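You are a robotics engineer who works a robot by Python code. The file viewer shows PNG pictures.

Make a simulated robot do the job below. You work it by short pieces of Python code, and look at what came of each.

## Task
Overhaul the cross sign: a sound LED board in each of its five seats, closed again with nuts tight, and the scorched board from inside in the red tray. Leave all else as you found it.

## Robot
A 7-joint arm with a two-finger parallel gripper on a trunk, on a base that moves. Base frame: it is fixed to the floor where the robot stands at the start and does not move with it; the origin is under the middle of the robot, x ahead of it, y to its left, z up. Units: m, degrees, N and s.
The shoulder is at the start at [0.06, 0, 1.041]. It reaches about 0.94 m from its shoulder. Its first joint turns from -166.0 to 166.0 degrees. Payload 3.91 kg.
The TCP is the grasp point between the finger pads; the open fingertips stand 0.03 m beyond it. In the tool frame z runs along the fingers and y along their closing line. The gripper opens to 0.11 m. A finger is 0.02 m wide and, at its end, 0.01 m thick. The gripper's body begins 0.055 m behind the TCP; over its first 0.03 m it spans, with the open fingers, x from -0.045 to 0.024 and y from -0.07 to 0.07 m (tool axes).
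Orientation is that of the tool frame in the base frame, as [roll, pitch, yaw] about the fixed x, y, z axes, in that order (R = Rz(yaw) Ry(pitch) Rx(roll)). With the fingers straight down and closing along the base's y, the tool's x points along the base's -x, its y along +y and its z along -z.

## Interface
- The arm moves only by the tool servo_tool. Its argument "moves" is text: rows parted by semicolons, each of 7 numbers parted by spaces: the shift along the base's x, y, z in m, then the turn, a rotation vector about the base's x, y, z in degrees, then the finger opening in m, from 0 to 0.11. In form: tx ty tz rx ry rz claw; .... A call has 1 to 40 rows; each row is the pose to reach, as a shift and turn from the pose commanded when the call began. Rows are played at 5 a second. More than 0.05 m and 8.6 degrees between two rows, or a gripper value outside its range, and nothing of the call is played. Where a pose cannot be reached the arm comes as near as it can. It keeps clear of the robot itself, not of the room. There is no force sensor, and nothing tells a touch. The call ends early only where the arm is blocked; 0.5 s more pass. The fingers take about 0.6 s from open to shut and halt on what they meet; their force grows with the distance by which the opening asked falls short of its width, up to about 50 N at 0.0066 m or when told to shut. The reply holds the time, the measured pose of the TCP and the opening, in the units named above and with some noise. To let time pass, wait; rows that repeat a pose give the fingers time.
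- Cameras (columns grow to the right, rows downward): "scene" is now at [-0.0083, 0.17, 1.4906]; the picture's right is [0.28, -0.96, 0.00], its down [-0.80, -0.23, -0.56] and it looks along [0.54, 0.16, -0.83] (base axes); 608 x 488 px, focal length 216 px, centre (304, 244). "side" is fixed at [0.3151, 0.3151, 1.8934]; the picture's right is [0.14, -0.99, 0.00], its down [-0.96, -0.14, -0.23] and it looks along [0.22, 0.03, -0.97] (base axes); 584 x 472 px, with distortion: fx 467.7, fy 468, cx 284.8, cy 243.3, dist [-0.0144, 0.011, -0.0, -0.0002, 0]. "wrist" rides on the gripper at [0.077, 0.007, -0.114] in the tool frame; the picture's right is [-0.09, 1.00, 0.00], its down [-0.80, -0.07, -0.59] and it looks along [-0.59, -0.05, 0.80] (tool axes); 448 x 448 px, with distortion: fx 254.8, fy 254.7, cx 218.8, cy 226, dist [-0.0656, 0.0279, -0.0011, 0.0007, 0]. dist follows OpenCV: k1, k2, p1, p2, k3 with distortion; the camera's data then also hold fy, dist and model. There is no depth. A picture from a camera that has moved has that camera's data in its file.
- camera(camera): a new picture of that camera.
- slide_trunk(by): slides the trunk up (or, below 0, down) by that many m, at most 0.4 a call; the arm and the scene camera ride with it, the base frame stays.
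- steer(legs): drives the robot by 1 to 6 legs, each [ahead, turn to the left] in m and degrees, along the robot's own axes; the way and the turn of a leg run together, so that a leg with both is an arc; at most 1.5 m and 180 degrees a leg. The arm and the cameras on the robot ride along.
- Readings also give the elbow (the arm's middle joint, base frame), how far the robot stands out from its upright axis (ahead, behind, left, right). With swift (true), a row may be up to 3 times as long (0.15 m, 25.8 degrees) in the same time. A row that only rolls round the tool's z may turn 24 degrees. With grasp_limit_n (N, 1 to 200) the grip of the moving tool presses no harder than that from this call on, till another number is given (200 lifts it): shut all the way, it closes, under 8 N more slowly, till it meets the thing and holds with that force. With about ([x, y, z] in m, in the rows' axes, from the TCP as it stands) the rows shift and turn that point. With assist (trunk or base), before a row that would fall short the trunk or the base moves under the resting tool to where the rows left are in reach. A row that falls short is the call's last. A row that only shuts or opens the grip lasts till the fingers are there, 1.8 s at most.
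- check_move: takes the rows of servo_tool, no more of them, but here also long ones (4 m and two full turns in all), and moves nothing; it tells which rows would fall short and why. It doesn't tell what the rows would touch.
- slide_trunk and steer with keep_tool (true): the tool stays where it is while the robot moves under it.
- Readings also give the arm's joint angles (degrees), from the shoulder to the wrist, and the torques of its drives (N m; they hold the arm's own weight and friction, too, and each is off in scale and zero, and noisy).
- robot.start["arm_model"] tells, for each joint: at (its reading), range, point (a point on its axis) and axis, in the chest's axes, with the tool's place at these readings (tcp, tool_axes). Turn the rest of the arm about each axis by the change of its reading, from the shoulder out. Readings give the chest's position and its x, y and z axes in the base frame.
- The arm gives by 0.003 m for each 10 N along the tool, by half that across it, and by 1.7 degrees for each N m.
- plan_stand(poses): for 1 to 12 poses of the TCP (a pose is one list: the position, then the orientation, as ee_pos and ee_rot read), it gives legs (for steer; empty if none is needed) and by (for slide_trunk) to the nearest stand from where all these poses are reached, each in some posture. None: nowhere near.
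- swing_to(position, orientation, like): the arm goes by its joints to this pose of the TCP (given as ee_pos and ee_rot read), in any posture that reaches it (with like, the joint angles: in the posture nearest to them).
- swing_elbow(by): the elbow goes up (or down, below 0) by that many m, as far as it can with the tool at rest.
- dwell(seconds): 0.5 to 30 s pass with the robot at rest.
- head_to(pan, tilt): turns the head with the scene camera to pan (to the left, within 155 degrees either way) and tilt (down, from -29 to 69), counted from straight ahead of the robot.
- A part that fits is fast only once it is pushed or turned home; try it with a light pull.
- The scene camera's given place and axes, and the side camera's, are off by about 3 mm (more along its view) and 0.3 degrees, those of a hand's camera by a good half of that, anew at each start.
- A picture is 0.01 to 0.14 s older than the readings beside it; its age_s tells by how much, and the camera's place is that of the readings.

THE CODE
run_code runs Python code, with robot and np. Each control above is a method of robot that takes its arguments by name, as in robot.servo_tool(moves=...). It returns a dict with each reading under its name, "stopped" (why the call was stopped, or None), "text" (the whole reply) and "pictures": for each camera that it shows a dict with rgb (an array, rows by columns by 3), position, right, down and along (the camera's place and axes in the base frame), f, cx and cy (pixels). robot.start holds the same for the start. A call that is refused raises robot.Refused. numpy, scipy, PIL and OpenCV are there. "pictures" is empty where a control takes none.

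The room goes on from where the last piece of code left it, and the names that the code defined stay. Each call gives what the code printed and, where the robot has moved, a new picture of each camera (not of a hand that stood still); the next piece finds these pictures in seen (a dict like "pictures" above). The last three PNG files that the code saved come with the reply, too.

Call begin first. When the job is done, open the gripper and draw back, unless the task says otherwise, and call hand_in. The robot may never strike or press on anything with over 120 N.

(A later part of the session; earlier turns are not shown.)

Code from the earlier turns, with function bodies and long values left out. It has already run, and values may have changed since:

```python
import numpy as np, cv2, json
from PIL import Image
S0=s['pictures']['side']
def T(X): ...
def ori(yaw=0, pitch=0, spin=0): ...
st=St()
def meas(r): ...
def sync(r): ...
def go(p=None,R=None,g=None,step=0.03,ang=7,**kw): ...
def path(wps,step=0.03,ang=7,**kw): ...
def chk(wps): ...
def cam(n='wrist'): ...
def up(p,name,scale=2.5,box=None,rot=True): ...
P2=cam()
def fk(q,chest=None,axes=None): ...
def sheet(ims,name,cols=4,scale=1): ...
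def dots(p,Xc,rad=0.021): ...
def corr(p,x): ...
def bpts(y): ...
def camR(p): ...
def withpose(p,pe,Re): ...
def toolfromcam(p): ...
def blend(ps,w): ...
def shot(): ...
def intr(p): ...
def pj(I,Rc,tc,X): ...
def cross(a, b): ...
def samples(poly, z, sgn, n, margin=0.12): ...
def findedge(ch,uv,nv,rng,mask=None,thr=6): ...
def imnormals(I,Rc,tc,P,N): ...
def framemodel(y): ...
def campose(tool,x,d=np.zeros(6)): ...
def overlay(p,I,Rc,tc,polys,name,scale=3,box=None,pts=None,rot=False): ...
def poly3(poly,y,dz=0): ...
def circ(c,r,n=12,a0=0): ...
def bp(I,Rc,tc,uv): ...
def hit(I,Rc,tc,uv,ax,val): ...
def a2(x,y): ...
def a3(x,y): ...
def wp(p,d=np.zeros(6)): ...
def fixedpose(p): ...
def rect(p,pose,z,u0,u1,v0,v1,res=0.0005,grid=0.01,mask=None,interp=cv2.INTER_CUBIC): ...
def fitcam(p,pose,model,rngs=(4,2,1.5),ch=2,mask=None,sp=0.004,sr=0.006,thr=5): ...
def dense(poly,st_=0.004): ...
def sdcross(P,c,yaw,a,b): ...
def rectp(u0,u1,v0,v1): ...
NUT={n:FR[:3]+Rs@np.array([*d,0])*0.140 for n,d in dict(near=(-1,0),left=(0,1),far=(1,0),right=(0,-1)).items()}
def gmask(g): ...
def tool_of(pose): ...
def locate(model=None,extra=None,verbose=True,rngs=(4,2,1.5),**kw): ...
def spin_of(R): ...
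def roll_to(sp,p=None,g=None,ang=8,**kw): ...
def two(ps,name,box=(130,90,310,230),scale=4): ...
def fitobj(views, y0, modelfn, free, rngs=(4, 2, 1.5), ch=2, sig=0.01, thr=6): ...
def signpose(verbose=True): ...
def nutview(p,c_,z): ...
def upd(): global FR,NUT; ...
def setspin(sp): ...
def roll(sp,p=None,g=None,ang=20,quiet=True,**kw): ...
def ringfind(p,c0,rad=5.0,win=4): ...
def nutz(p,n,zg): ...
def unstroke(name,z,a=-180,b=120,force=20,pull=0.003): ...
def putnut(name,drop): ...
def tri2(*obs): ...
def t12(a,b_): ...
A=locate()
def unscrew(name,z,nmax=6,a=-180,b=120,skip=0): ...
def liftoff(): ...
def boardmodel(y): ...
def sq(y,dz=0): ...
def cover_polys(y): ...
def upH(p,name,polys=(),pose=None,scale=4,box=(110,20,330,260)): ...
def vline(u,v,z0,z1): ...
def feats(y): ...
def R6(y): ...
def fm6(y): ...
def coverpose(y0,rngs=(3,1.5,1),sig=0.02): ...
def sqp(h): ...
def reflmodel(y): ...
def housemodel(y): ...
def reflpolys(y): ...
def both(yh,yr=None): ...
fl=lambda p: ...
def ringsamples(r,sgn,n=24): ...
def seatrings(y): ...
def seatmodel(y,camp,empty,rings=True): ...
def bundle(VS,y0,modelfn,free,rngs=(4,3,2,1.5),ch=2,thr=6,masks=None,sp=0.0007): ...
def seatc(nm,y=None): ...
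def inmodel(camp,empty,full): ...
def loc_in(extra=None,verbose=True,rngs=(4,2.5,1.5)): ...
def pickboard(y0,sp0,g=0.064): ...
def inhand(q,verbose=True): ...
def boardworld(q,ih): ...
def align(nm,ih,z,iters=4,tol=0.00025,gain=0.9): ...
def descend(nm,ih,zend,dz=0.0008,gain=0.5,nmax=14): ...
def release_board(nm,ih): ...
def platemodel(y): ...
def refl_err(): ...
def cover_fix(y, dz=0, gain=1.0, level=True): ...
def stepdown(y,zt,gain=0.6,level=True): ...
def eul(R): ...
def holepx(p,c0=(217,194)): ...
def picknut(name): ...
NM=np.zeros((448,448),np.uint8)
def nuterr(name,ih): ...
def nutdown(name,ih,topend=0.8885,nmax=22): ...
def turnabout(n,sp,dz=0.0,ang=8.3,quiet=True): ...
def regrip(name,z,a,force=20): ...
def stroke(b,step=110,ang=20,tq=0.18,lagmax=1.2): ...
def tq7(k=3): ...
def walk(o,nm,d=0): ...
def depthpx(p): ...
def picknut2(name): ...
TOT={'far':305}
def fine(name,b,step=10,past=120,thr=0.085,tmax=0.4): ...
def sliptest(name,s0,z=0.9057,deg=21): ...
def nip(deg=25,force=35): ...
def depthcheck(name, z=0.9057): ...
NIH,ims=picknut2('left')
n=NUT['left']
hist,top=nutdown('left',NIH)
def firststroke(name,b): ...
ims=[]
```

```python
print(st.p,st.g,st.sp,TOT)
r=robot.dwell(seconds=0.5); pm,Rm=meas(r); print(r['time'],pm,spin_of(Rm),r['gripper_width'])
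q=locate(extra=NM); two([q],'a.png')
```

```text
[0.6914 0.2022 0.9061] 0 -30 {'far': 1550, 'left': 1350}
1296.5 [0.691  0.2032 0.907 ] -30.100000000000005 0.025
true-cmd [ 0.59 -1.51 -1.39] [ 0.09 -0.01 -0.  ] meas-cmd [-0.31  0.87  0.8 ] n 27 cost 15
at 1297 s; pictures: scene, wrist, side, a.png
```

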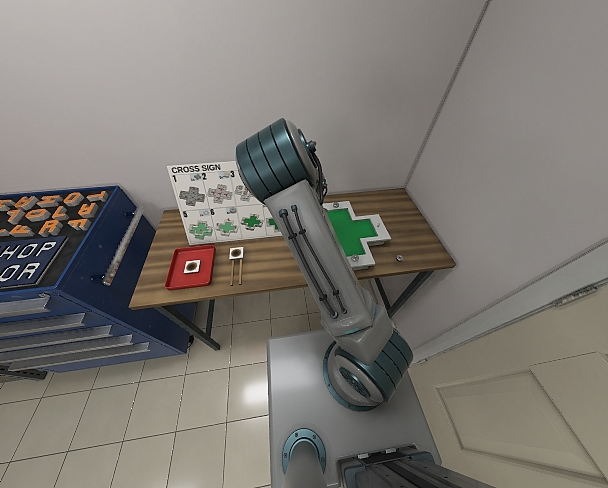

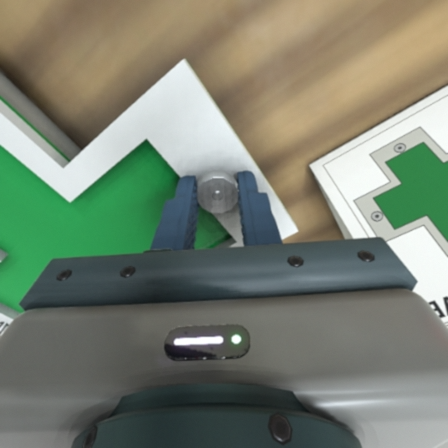

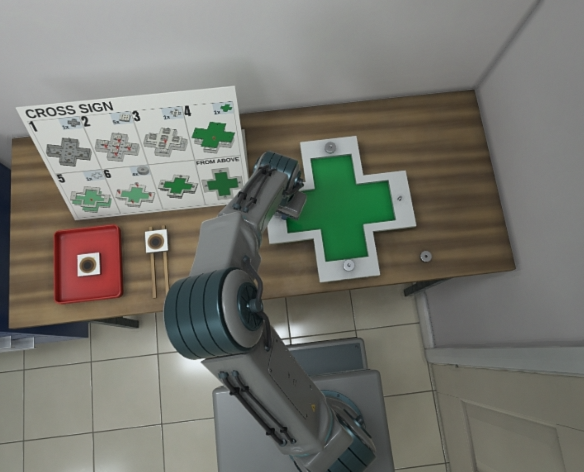

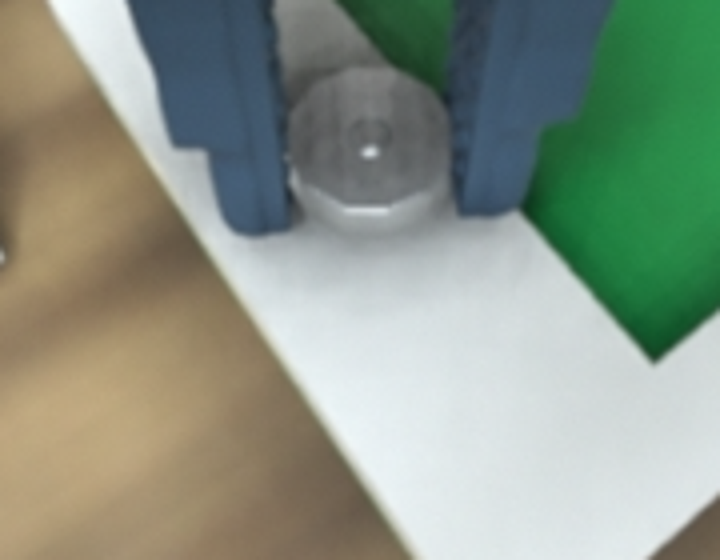

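```python
def home(name,b,step=8):
    peak=0; wmin=1
    while st.sp-step>=b:
        r=roll(st.sp-step,ang=4.1); TOT[name]+=step; t=r['joint torques'][6]; w=r['gripper_width']; peak=max(peak,t); wmin=min(wmin,w)
        print(TOT[name],st.sp,'lag %.1f'%(((spin_of(meas(r)[1])-st.sp)+180)%360-180),t,w)
        if t>0.4 or (peak>0.28 and w>wmin+0.0006): print('home'); return True
    return False
q0=regrip('left',0.9060,120,force=35)
ok=home('left',-150); c=shot(); two([q0,c],'a.png')
```

```text
left open: true-stud [ 0.33 -0.51] z 0.9064 nut top 0.8860 miss 0.8 px [216.  196.2]
  w 0.023
1358 112 lag 0.1 0.02 0.023
1366 104 lag 0.1 0.05 0.023
1374 96 lag 0.0 0.03 0.023
1382 88 lag 0.1 0.02 0.023
1390 80 lag 0.2 0.05 0.023
1398 72 lag 0.1 0.04 0.023
1406 64 lag 0.1 0.06 0.023
1414 56 lag 0.2 0.07 0.023
1422 48 lag 0.1 -0.03 0.023
1430 40 lag 0.3 0.04 0.023
1438 32 lag 0.2 0.01 0.023
1446 24 lag 0.2 0.06 0.023
1454 16 lag 0.2 0.06 0.023
1462 8 lag 0.3 0.1 0.023
1470 0 lag 0.1 0.07 0.023
1478 -8 lag 0.5 0.08 0.023
1486 -16 lag 0.2 0.11 0.023
1494 -24 lag 0.1 0.15 0.023
1502 -32 lag 0.4 0.19 0.023
1510 -40 lag 0.3 0.18 0.023
1518 -48 lag 0.3 0.21 0.023
1526 -56 lag 0.2 0.21 0.023
1534 -64 lag 0.4 0.22 0.0229
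1542 -72 lag 0.3 0.24 0.0229
1550 -80 lag 0.6 0.27 0.023
1558 -88 lag 0.4 0.29 0.023
1566 -96 lag 0.7 0.3 0.023
1574 -104 lag 0.7 0.33 0.023
1582 -112 lag 0.7 0.37 0.023
1590 -120 lag 0.5 0.27 0.023
1598 -128 lag 0.9 0.41 0.023
home
at 1323 s; pictures: scene, wrist, side, a.png
```

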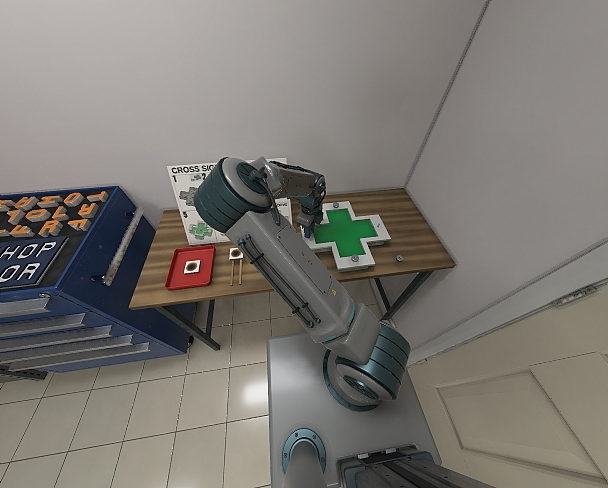

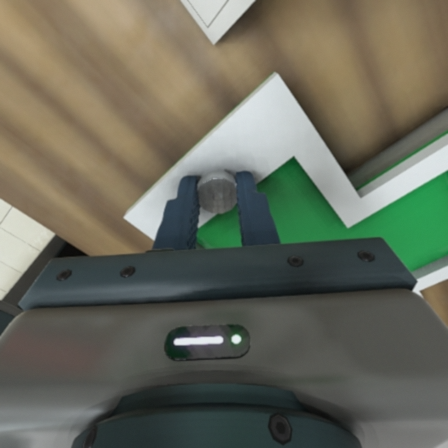

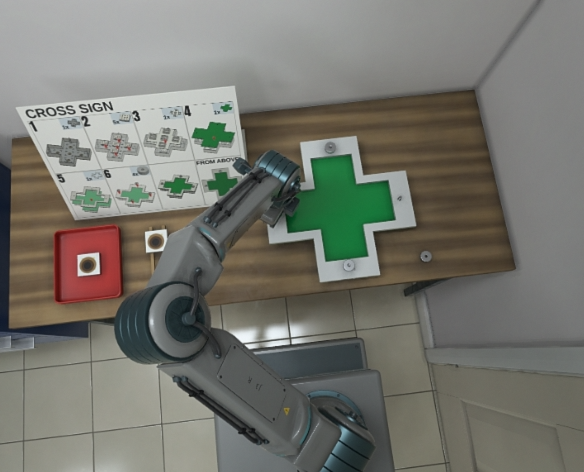

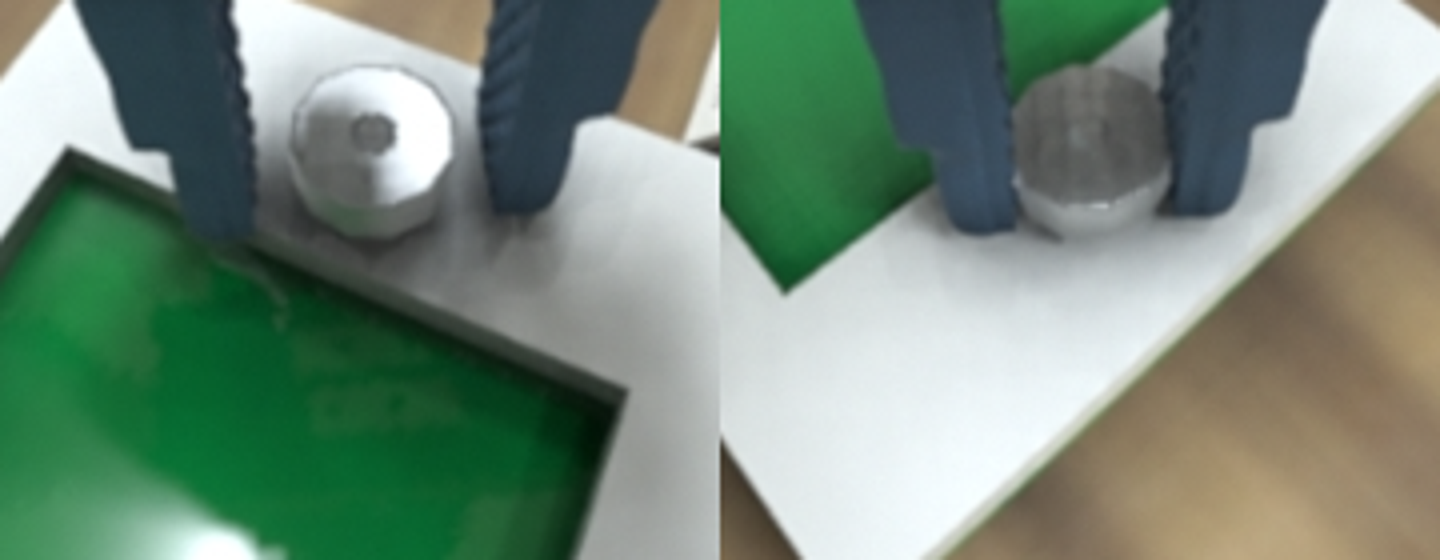

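```python
go(g=0.036,quiet=True); roll(-92,ang=12); go((n[0],n[1],0.9057),quiet=True); a=locate(); print('now',depthpx(a),'orig',depthpx(A))
sheet([np.array(Image.fromarray(p['rgb']).crop((180,160,254,222)).rotate(180)) for p in (A,a)],'b.png',2,9)
go((n[0],n[1],0.955),step=0.02,quiet=True); roll(30,ang=23)
NIH,ims=picknut2('right')
upd(); n=NUT['right']; print(n)
roll(105,(n[0],n[1],0.955)); go((n[0],n[1],0.935),quiet=True)
q,e,top=nuterr('right',NIH); go(st.p-[0.7*e[0],0.7*e[1],0.008],quiet=True); q,e,top=nuterr('right',NIH)
two([ims[1],ims[2],q],'a.png',(150,120,290,230),3.5)
```

```text
true-cmd [-0.28 -0.05  0.3 ] [-0.01  0.05 -0.04] meas-cmd [-0.82  0.49 -0.1 ] n 15 cost 2
now (np.float64(38.4), np.float64(28.8), np.float64(43.6), np.float64(14.8)) orig (np.float64(39.0), np.float64(29.5), np.float64(44.6), np.float64(15.1))
true-cmd [0.02 0.72 0.31] [ 0.03 -0.07  0.  ] meas-cmd [-0.    0.16  0.5 ] n 5 cost 0
t1335 at [ 0.5618 -0.1278  0.8511] err [ 0.1  0.7 -1.4] [ 0.1 -0.1  0.1] g 0.0361 q [24.7, 36.3, -18.6, 116.7, 22.2, 30.2, -149.6] tq [-0.08, -18.11, -2.0, -4.45, 0.0, -0.06, -0.01]
 open: hole [216.5 195.2] 153 offset [ 0.05 -0.36  0.  ]
t1336 at [ 0.5592 -0.1291  0.8527] err [-2.5 -0.6  0.2] [ 0.1 -0.1  0.1] g 0.0236 q [24.8, 36.3, -18.5, 116.8, 22.2, 30.2, -149.6] tq [-0.01, -17.73, -1.87, -4.27, 0.03, -0.08, -0.01]
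true-cmd [-0.79 -0.12  0.14] [ 0.02 -0.04  0.04] meas-cmd [-2.46 -0.58  0.2 ] n 0 cost 0
hole px [217.1289 195.6387] 166.2811372881551 in hand [  0.3957   0.2501 -20.6368] w 0.0236
sign moved (mm, mm, deg) [-1.17 -0.77] 0.4 156 39
[ 0.6934 -0.0778  0.8725]
 cmd z 0.9350 nut-stud [-1.36  2.84] top z 0.9151 lag 0.7 meas -0.4 hole [217.2 195.8] [-19.68, -1.81, -6.5]
 cmd z 0.9270 nut-stud [0.07 0.01] top z 0.9066 lag 0.3 meas 0.1 hole [217.2 195.7] [-20.12, -2.06, -5.9]
at 1341 s; pictures: scene, wrist, side, b.png, a.png
```

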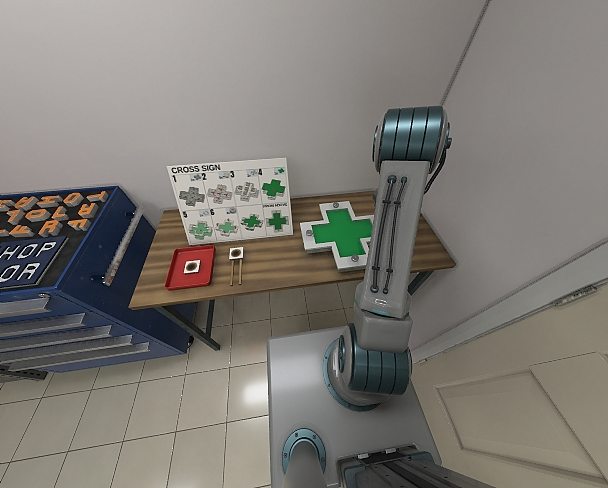

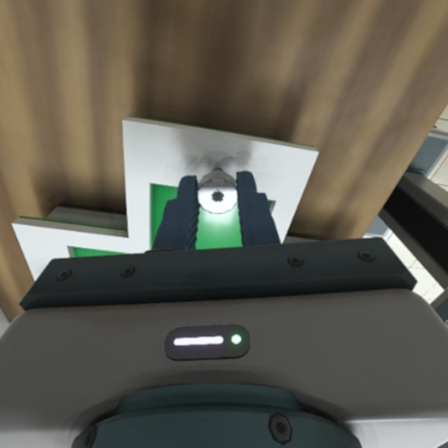

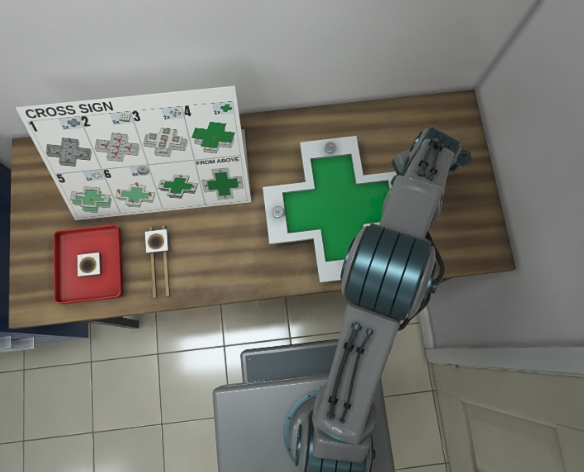

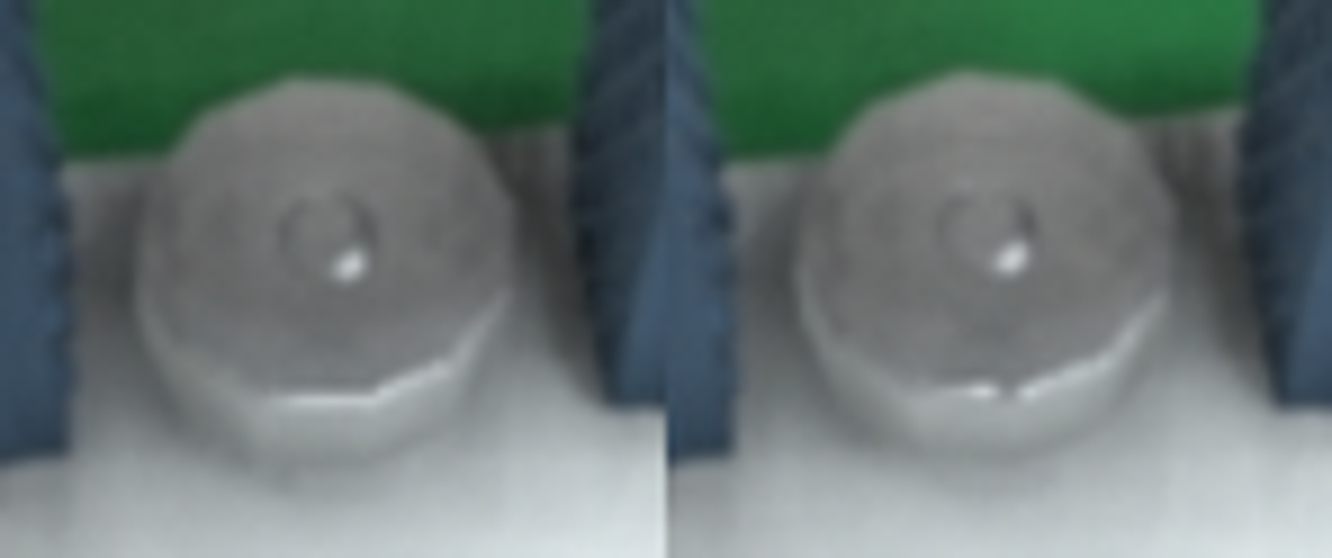

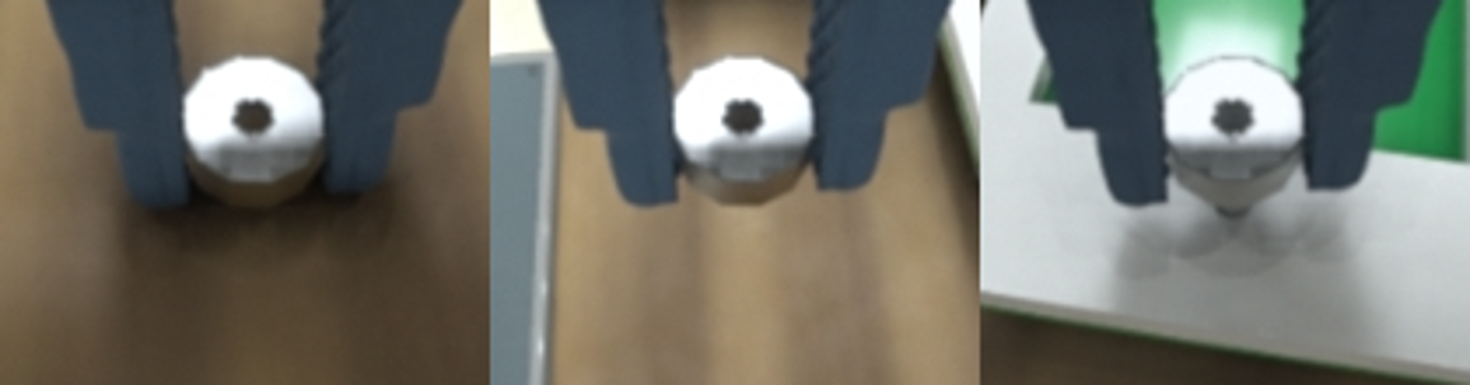

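```python
hist,top=nutdown('right',NIH)
two([hist[0],hist[len(hist)//2],hist[-1]],'a.png',(150,120,290,230),3.5)
```

```text
cmd z 0.9270 nut-stud [0.07 0.01] top z 0.9066 lag 0.2 meas 0.1 hole [217.2 195.7] [-20.12, -2.06, -5.9]
 cmd z 0.9255 nut-stud [-0.29 -0.73] top z 0.9057 lag 0.8 meas 0.9 hole [217.2 195.7] [-19.16, -1.64, -5.77]
 cmd z 0.9240 nut-stud [-0.01 -0.16] top z 0.9041 lag 0.7 meas 1.1 hole [217.2 195.7] [-19.72, -1.9, -5.9]
 cmd z 0.9225 nut-stud [ 0.06 -0.19] top z 0.9022 lag 0.3 meas -0.0 hole [217.2 195.7] [-19.78, -1.84, -5.92]
 cmd z 0.9215 nut-stud [-0.04 -0.52] top z 0.9016 lag 0.7 meas 0.4 hole [217.2 195.7] [-19.49, -1.93, -6.23]
 cmd z 0.9205 nut-stud [-0.48  0.08] top z 0.9005 lag 0.7 meas -0.4 hole [217.2 195.7] [-19.45, -2.37, -5.7]
 cmd z 0.9195 nut-stud [-0.35 -0.24] top z 0.8991 lag 0.2 meas 0.4 hole [217.2 195.7] [-19.53, -2.62, -6.14]
 cmd z 0.9185 nut-stud [ 0.39 -0.56] top z 0.8976 lag -0.2 meas -0.7 hole [217.2 195.7] [-20.01, -2.26, -6.39]
 cmd z 0.9165 nut-stud [ 0.52 -0.51] top z 0.8964 lag 0.5 meas -0.0 hole [217.2 195.7] [-19.59, -2.02, -6.11]
 cmd z 0.9145 nut-stud [ 0.57 -0.48] top z 0.8947 lag 0.8 meas 0.1 hole [217.2 195.8] [-19.82, -1.82, -6.12]
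 cmd z 0.9125 nut-stud [ 0.55 -0.4 ] top z 0.8916 lag -0.2 meas -0.7 hole [217.  197.4] [-20.2, -2.13, -6.15]
 cmd z 0.9105 nut-stud [ 0.55 -0.21] top z 0.8901 lag 0.3 meas -0.6 hole [217.  196.5] [-19.19, -1.75, -6.07]
 cmd z 0.9091 nut-stud [0.25 0.  ] top z 0.8896 lag 1.1 meas 0.8 hole [217.3 196.5] [-18.72, -1.71, -5.18]
at 1347 s; pictures: scene, wrist, side, a.png
```

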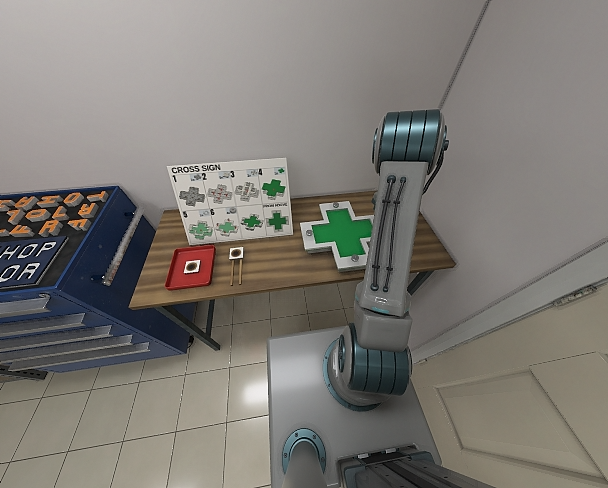

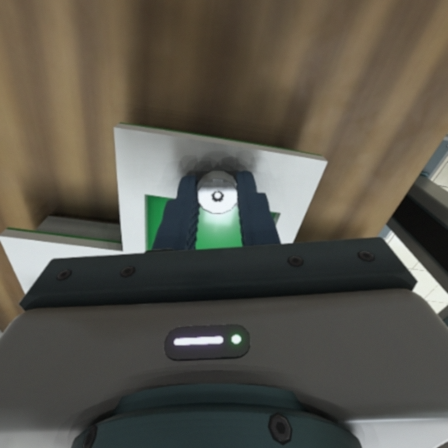

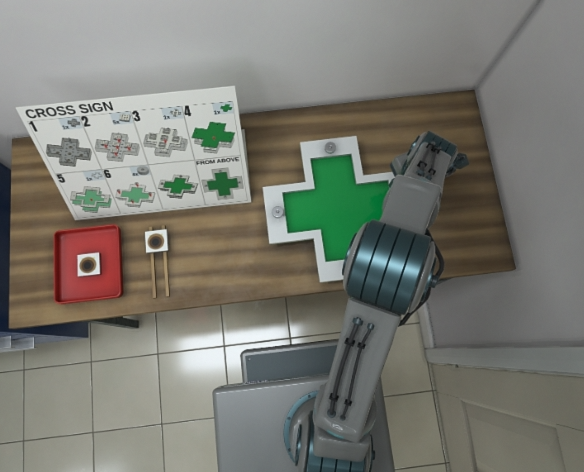

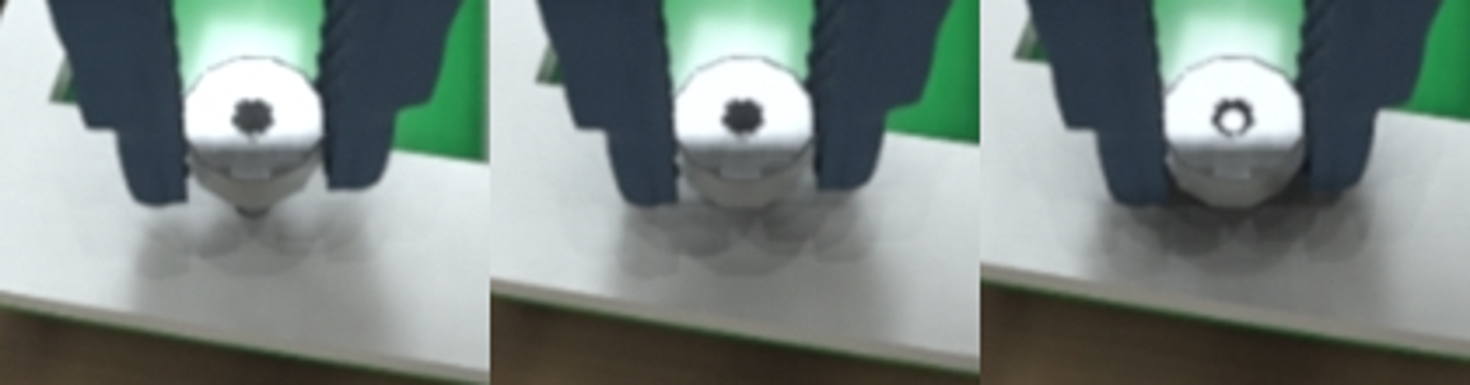

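```python
firststroke('right',-195)
```

```text
t1347 at [ 0.6934 -0.0782  0.9099] err [-1.   0.2  1.4] [-0.   0.1 -0.3] g 0.0236 q [13.7, 38.3, -17.4, 98.2, 14.9, 45.8, -143.1] tq [0.39, -16.88, -1.38, -5.17, 0.06, -0.27, -0.01]
true-cmd [-0.32  0.26  1.66] [-0.01  0.09 -0.18] meas-cmd [-0.99  0.21  1.36] n 25 cost 4
(np.float64(0.8895999999999984), np.float64(0.4004706423846711), array([217.1777, 195.7637]), np.float64(10.232598667022724))
t1350 at [ 0.6927 -0.078   0.9103] err [-0.1  0.8  1.9] [ 0.1 -0.2  0.1] g 0.0236 q [-0.9, 43.3, -38.8, 98.6, 34.1, 50.4, -68.2] tq [1.97, -16.68, -4.84, -3.31, -0.46, -0.12, 0.0]
true-cmd [0.52 0.8  1.46] [ 0.03 -0.13  0.19] meas-cmd [-0.11  0.78  1.86] n 26 cost 7
(np.float64(0.8906999999999983), np.float64(0.20945610255707614), array([217.1311, 196.3607]), np.float64(6.39391473729342))
  sp -95 err [-0.3  0.4  1.1] lag 0.2 j7 tq 0.05 w 0.0236
  sp -195 err [-0.7 -0.5  0.4] lag 0.1 j7 tq 0.04 w 0.0236
true-cmd [0.53 0.4  1.26] [ 0.02 -0.3   0.13] meas-cmd [-0.67 -0.51  0.36] n 22 cost 4
(np.float64(0.8894999999999984), np.float64(0.49469241274675324), array([217.1521, 196.1178]), np.float64(5.87239538772972))
t1354 at [ 0.6927 -0.0784  0.9088] err [-0.7 -0.5 -3.1] [ 0.1 -0.2 -0.2] g 0.0236 q [-18.8, 65.6, -74.8, 98.8, 67.4, 72.5, 121.8] tq [-0.47, -21.69, -11.74, -2.33, -0.89, 0.67, 0.08]
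true-cmd [ 0.65  0.35 -2.29] [ 0.01 -0.2  -0.17] meas-cmd [-0.67 -0.51 -3.14] n 22 cost 1
(np.float64(0.8891999999999984), np.float64(0.49828007568105476), array([217.1068, 196.087 ]), np.float64(6.081925524518832))
t1354 at [ 0.6927 -0.0784  0.9088] err [-0.7 -0.5  0.4] [ 0.1 -0.2 -0.2] g 0.0236 q [-18.7, 65.6, -74.7, 98.7, 67.4, 72.4, 121.8] tq [0.69, -18.0, -8.79, -1.54, -0.87, 0.53, 0.03]
at 1354 s; pictures: scene, wrist, side, a.png
```

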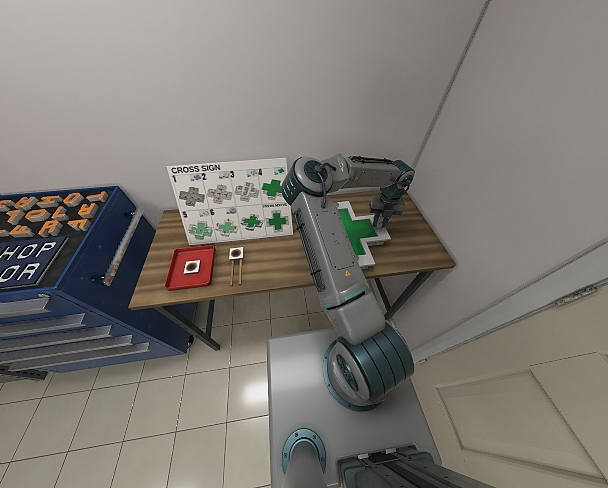

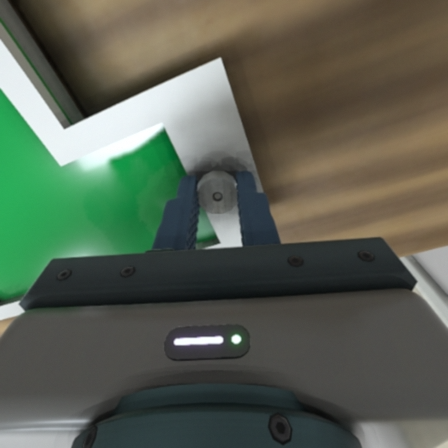

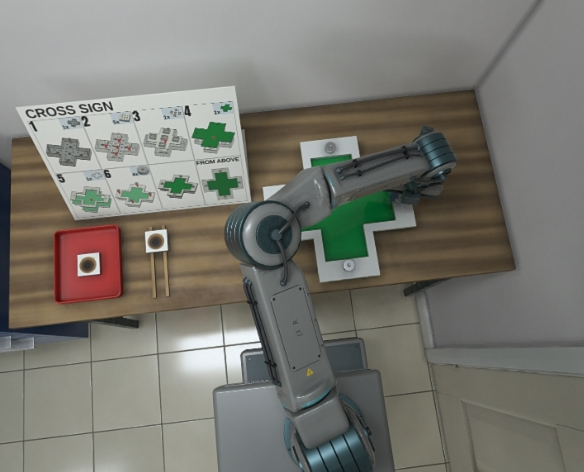

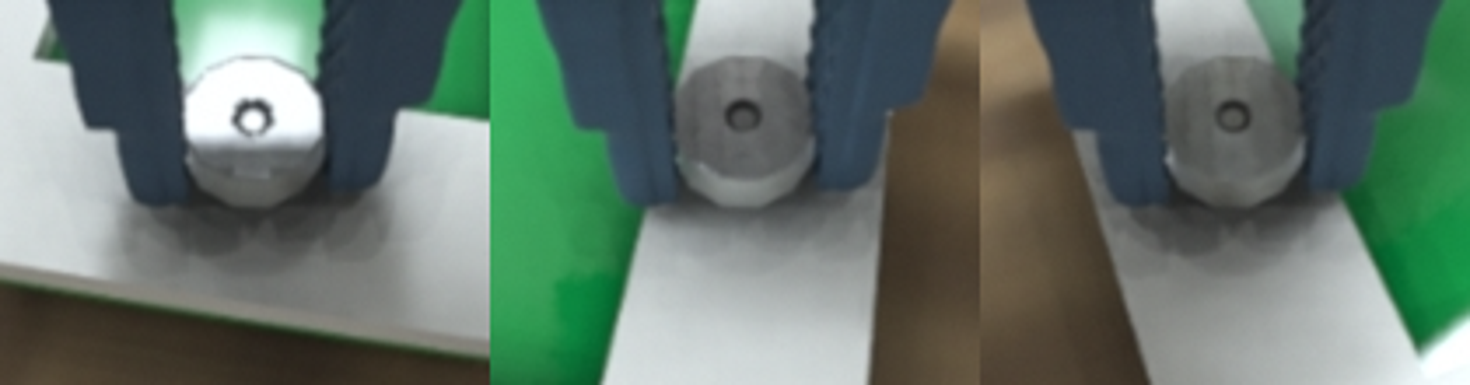

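```python
ims=[]
for z,b in ((0.9080,-195),(0.9073,-195),(0.9066,-195),(0.9061,-45)):
    q0=regrip('right',z,105); ims.append(q0)
    res=stroke(b); TOT['right']+=105-st.sp; print('  elbow',T(st.last['elbow']))
    if res: break
print(TOT)
two(ims[-3:],'a.png',(150,120,290,230),3.5)
```

```text
right open: true-stud [-0.95  0.63] z 0.9080 nut top 0.8890 miss 0.4 px [214.8 195.4]
  w 0.0248
  sp -5 err [0.7 0.3 0.1] lag 0.1 j7 tq 0.06 w 0.0247
  sp -115 err [ 0.1 -0.1  0. ] lag -0.1 j7 tq 0.02 w 0.0247
  sp -195 err [-0.5  0.9 -0.6] lag -0.1 j7 tq 0.04 w 0.0247
  elbow [0.5641 0.2371 1.2011]
right open: true-stud [-0.52  0.29] z 0.9076 nut top 0.8887 miss 0.3 px [215.5 195.9]
  w 0.0249
  sp -5 err [-1.5  0.8 -0.2] lag -0.0 j7 tq 0.02 w 0.0249
  sp -115 err [-1.6  0.7  0.7] lag -0.3 j7 tq 0.05 w 0.0235
  sp -195 err [-1.6  0.9  0.5] lag -0.1 j7 tq 0.04 w 0.0235
  elbow [0.5616 0.2382 1.2053]
right open: true-stud [0.36 0.16] z 0.9065 nut top 0.8882 miss 0.4 px [216.8 196.9]
  w 0.0245
  sp -5 err [-0.4  0.1  0.3] lag -0.1 j7 tq 0.05 w 0.0244
  sp -115 err [-0.2  0.2  0.2] lag 0.1 j7 tq 0.07 w 0.0244
  sp -195 err [-0.   0.   0.1] lag 0.0 j7 tq -0.01 w 0.0244
  elbow [0.565  0.238  1.1968]
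right open: true-stud [0.48 0.15] z 0.9060 nut top 0.8876 miss 0.3 px [217.1 196.9]
  w 0.0252
  sp -5 err [ 0.7  0.  -0.7] lag 0.2 j7 tq -0.02 w 0.0245
  sp -45 err [ 0.5 -0.1  0.9] lag -0.2 j7 tq 0.0 w 0.0234
  elbow [0.5274 0.1802 1.2789]
{'far': 1550, 'left': 1598, 'right': 1350}
at 1399 s; pictures: scene, wrist, side, a.png
```

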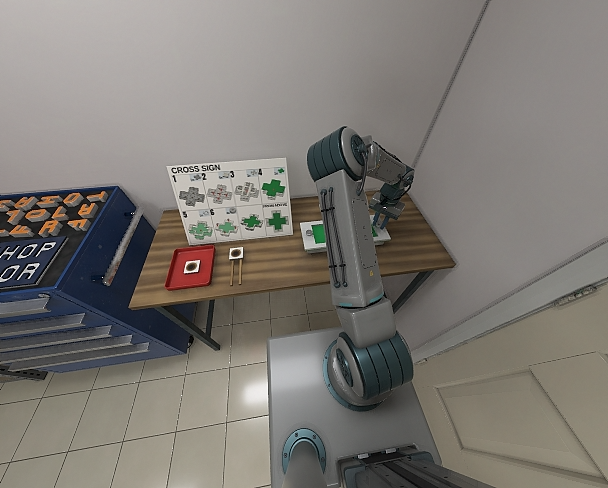

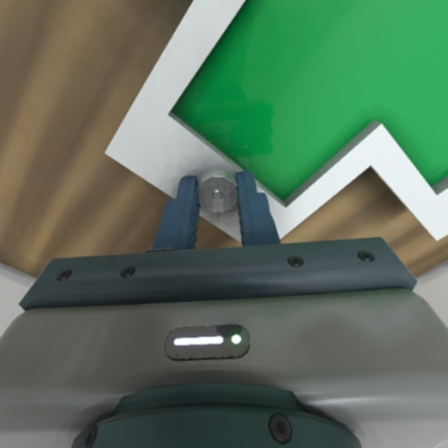

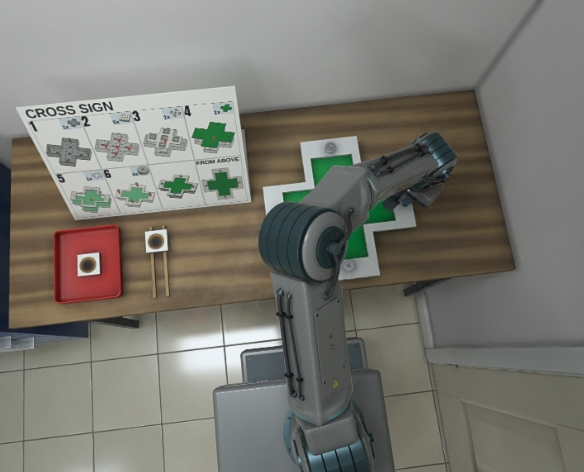

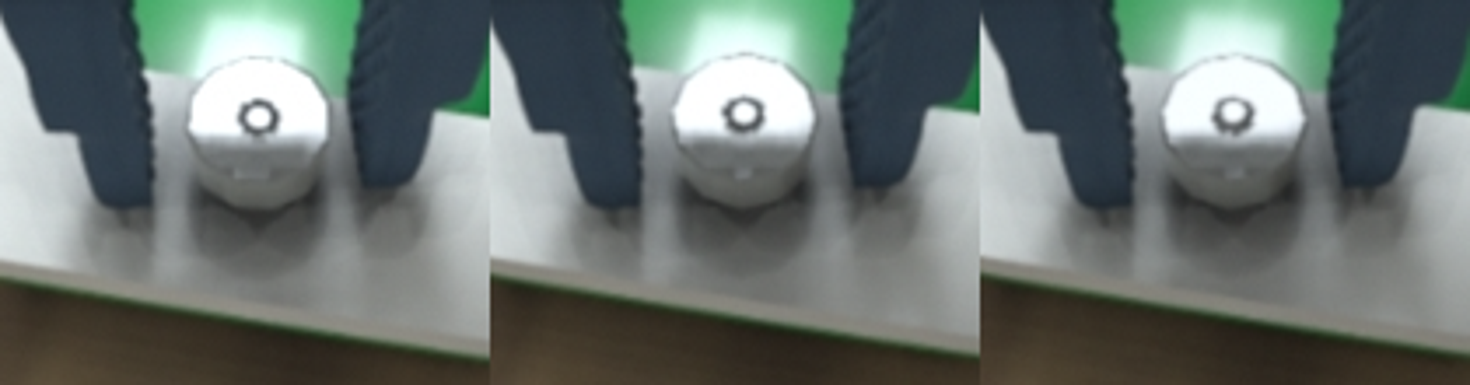

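```python
q0=regrip('right',0.9060,105,force=35)
ok=home('right',-195); c=shot(); two([q0,c],'a.png')
```

```text
right open: true-stud [0.43 0.45] z 0.9061 nut top 0.8871 miss 0.2 px [217.2 196. ]
  w 0.0247
1358 97 lag 0.1 0.02 0.0247
1366 89 lag 0.1 0.0 0.0247
1374 81 lag 0.0 0.04 0.0247
1382 73 lag -0.1 0.02 0.0247
1390 65 lag 0.0 0.02 0.0247
1398 57 lag -0.2 0.01 0.0243
1406 49 lag -0.1 0.02 0.0243
1414 41 lag -0.2 0.01 0.0243
1422 33 lag -0.1 0.01 0.0245
1430 25 lag -0.1 0.03 0.0234
1438 17 lag -0.1 0.02 0.0231
1446 9 lag 0.0 -0.01 0.0231
1454 1 lag 0.2 0.03 0.0231
1462 -7 lag 0.3 0.07 0.0231
1470 -15 lag 0.1 0.04 0.0231
1478 -23 lag 0.3 0.06 0.0231
1486 -31 lag 0.3 0.1 0.0231
1494 -39 lag -0.1 0.1 0.0231
1502 -47 lag 0.3 0.12 0.0231
1510 -55 lag 0.2 0.12 0.0231
1518 -63 lag 0.2 0.17 0.0231
1526 -71 lag 0.4 0.18 0.0231
1534 -79 lag 0.2 0.14 0.0231
1542 -87 lag 0.3 0.2 0.0231
1550 -95 lag 0.2 0.19 0.0231
1558 -103 lag 0.5 0.25 0.0231
1566 -111 lag 0.5 0.28 0.0231
1574 -119 lag 0.3 0.29 0.0231
1582 -127 lag 0.6 0.32 0.0231
1590 -135 lag 0.7 0.32 0.0231
1598 -143 lag 0.7 0.35 0.0231
1606 -151 lag 0.9 0.39 0.0232
1614 -159 lag 0.8 0.41 0.0232
home
at 1428 s; pictures: scene, wrist, side, a.png
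```

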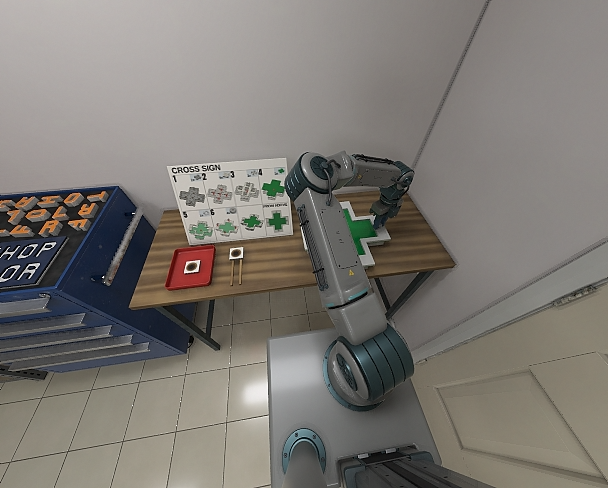

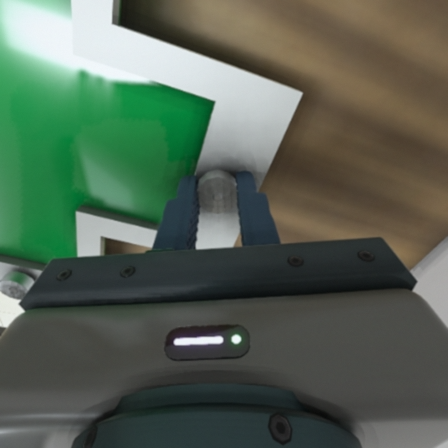

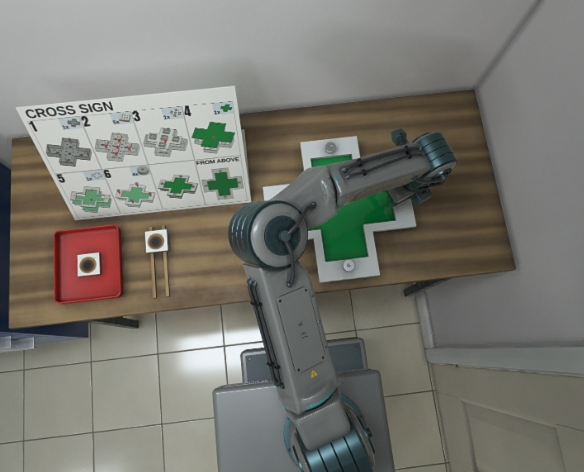

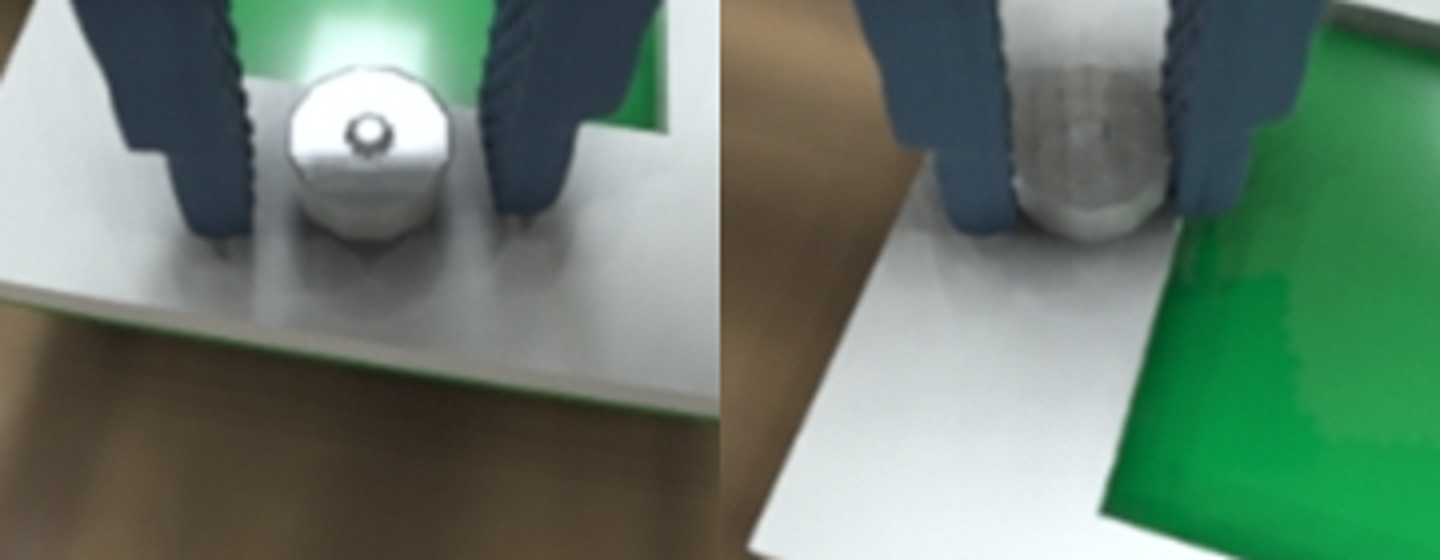

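```python
go(g=0.036,quiet=True); roll(-92,ang=12); go((n[0],n[1],0.9057),quiet=True); a=locate(); print('right depth',depthpx(a))
go((n[0],n[1],0.955),step=0.02,quiet=True); roll(-30,ang=20); upd()
def recheck(name,s0,maxdeg=60):
    n=NUT[name]; roll(s0,(n[0],n[1],0.955),g=0.036); go((n[0],n[1],0.925),quiet=True); go((n[0],n[1],0.9060),step=0.008,quiet=True)
    q=locate(extra=NM); go(g=0,grasp_limit_n=35,quiet=True); print(name,'w',st.last['gripper_width'])
    for i in range(maxdeg//4):
        r=roll(st.sp-4); t=r['joint torques'][6]; print(' ',st.sp,t,r['gripper_width'])
        if t>0.385: break
    c=shot(); go(g=0.036,quiet=True); go((n[0],n[1],0.955),step=0.02,quiet=True); return [q,c]
ims=recheck('far',-38)+recheck('near',-52)
sheet([np.array(Image.fromarray(p['rgb']).crop((180,160,254,222)).rotate(180)) for p in ims],'a.png',4,5); upd()
```

```text
true-cmd [0.69 0.01 0.98] [ 0.23 -0.11  0.05] meas-cmd [-0.01  0.03  0.5 ] n 45 cost 18
right depth (np.float64(40.4), np.float64(29.6), np.float64(44.6), np.float64(15.0))
sign moved (mm, mm, deg) [-1.51 -0.78] 0.2 97 41
true-cmd [-0.84 -0.09 -0.26] [ 0.    0.1  -0.01] meas-cmd [-0.73 -1.07 -0.9 ] n 40 cost 10
far w 0.0247
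  -42 0.22 0.0249
  -46 0.2 0.025
  -50 0.06 0.0249
  -54 0.07 0.0247
  -58 0.04 0.0245
  -62 -0.07 0.0236
  -66 0.11 0.0236
  -70 0.34 0.0236
  -74 0.39 0.0235
true-cmd [ 0.8  -0.11  0.46] [-0.04 -0.02 -0.25] meas-cmd [ 1.01 -0.73  1.5 ] n 28 cost 11
near w 0.0248
  -56 0.24 0.0249
  -60 0.13 0.0248
  -64 0.12 0.0246
  -68 0.04 0.0244
  -72 -0.02 0.0238
  -76 0.1 0.0234
  -80 0.34 0.0234
  -84 0.41 0.0236
sign moved (mm, mm, deg) [-1.53 -0.98] 0.3 116 32
at 1458 s; pictures: scene, wrist, side, a.png
```

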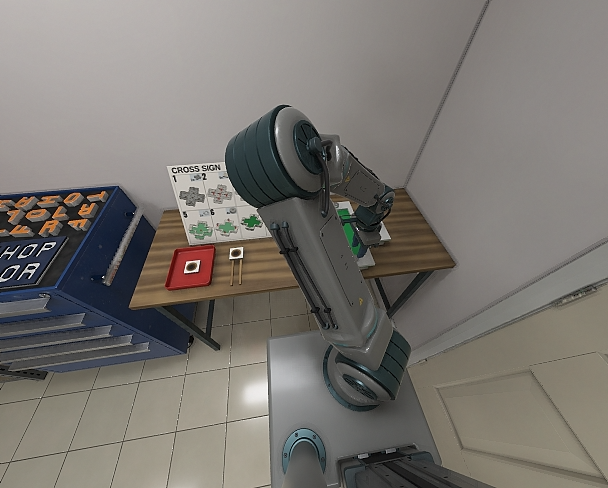

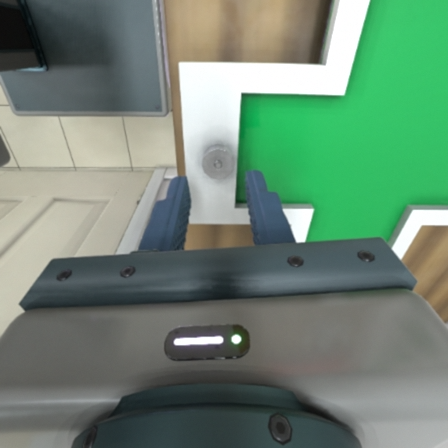

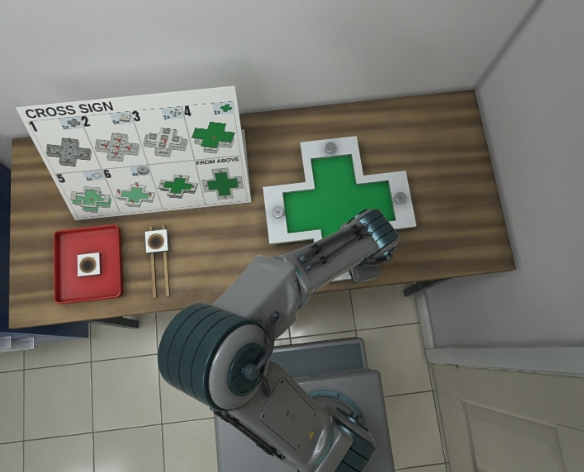

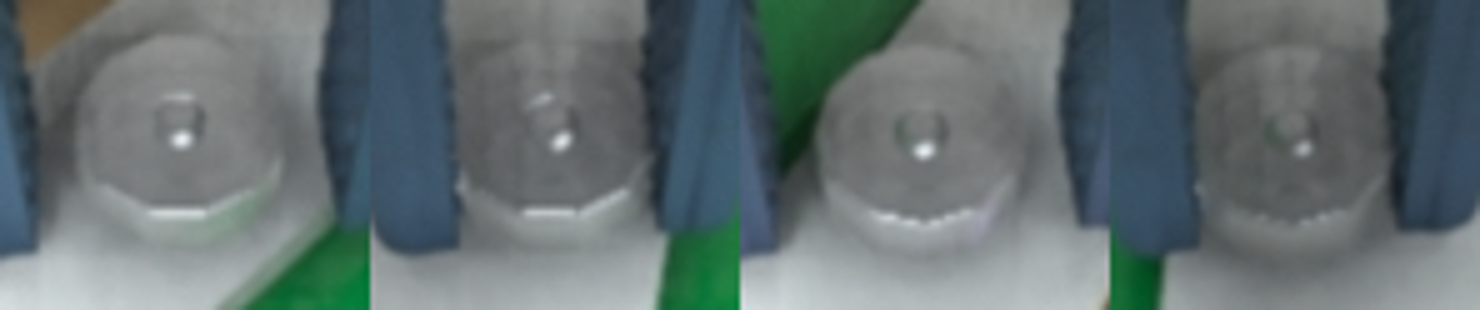

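```python
go((0.57,0.08,1.03),quiet=True); roll(0,ang=20); go(g=0.08)
r=robot.steer(legs=[[-0.17,0]]); print(r['text']); sync(r)
print(st.p)
chk([((0.47,0.0634,0.99),ori(0,25,0),0.11),((0.50,0.0634,0.95),ori(0,50,0),0.11)])
```

```text
t1461 at [0.5696 0.0797 1.0305] err [-0.4 -0.3  0.5] [0.1 0.  0.1] g 0.0797 q [-52.2, 12.8, -71.4, 125.5, 15.7, 51.4, -28.9] tq [-0.31, -6.21, -1.95, -6.11, 0.08, -0.01, 0.04]
time: 1462.7
ee_pos: [0.3643, 0.1807, 1.0286]
ee_rot: [180.0, 0.0, -165.0]
gripper_width: 0.0797
joint angles: [-52.2, 12.8, -71.4, 125.5, 15.7, 51.4, -28.9]
joint torques: [0.04, -5.96, -1.92, -6.25, 0.06, 0.06, 0.0]
elbow: [0.0759, 0.2404, 1.4249]
trunk travel left (down, up): [-0.502, 0.108]
robot x, y, heading: [-0.0534, 0.1491, 14.8]
stands out: [0.47, 0.255, 0.258, 0.258]
chest position: [-0.0525, 0.152, 1.0576]
chest axes: [[0.9671, 0.2544, -0.0002], [-0.2544, 0.9671, -0.0001], [0.0002, 0.0001, 1.0]]
head pan, tilt: [-8.0, 52.0]
[0.3987 0.0803 1.0286]
every row is in reach
at 1463 s; pictures: scene, wrist, side
```

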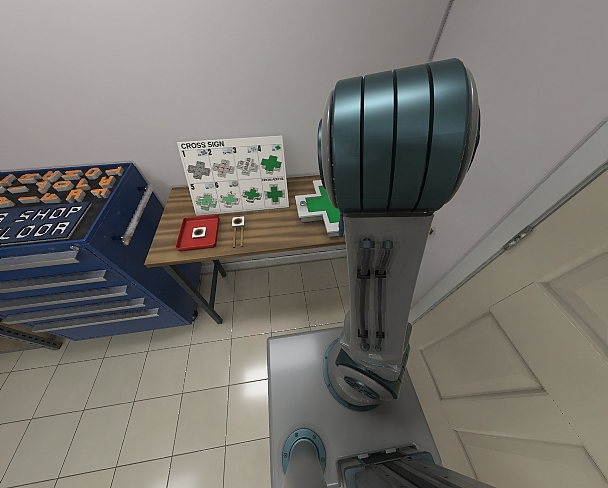

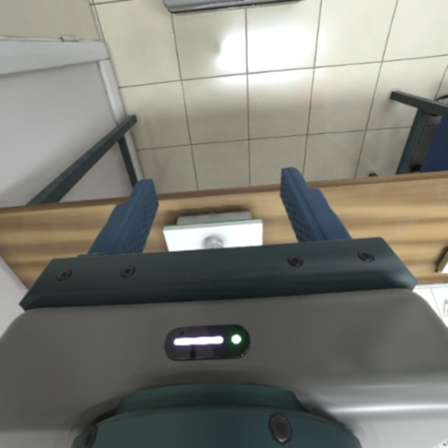

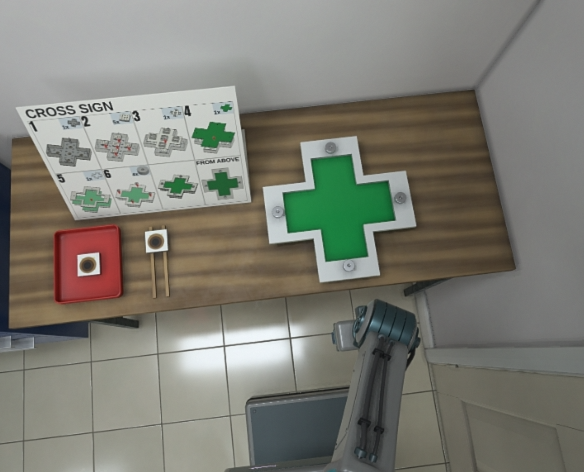

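```python
path([((0.47,0.0634,0.99),ori(0,25,0),0.11),((0.49,0.0634,0.95),ori(0,50,0),0.11)])
chk([((0.503,0.0634,0.9166),ori(0,60,0),0.11)])
go((0.502,0.0634,0.9166),ori(0,60,0),step=0.015); F2=shot()
path([((0.47,0.0634,0.99),ori(0,35,0),0.11),((0.38,0.08,1.05),ori(0,0,0),0.11)])
sheet([np.array(Image.fromarray(p['rgb']).rotate(180))[230:400] for p in (P2,F2)],'a.png',1,3)
S1=cam('side'); s0=S0['rgb'] if isinstance(S0,dict) else S0
sheet([s0[70:340],S1['rgb'][70:340]],'b.png',1,2.2)
```

```text
t1465 at [0.4891 0.0632 0.9519] err [-0.9 -0.2  1.9] [ 0.2 -0.2  0.3] g 0.11 q [-16.6, 23.6, -39.2, 143.4, 140.3, 41.8, -149.7] tq [0.12, -12.06, -2.11, -3.93, 0.25, 0.74, 0.05]
every row is in reach
t1466 at [0.5023 0.0624 0.9174] err [ 0.3 -1.   0.8] [ 0.1 -0.2  0.2] g 0.11 q [-14.3, 37.0, -36.8, 144.4, 152.3, 64.2, -155.9] tq [-0.17, -14.66, -2.93, -2.12, 0.32, 0.92, 0.0]
t1468 at [0.3808 0.0792 1.0509] err [ 0.8 -0.8  0.9] [-0.2 -0.2  0.1] g 0.11 q [-36.9, 0.3, -50.2, 126.6, 0.2, 53.0, -13.7] tq [0.35, -5.53, 0.12, -6.83, 0.14, 0.02, -0.05]
at 1468 s; pictures: scene, wrist, side, a.png, b.png
```

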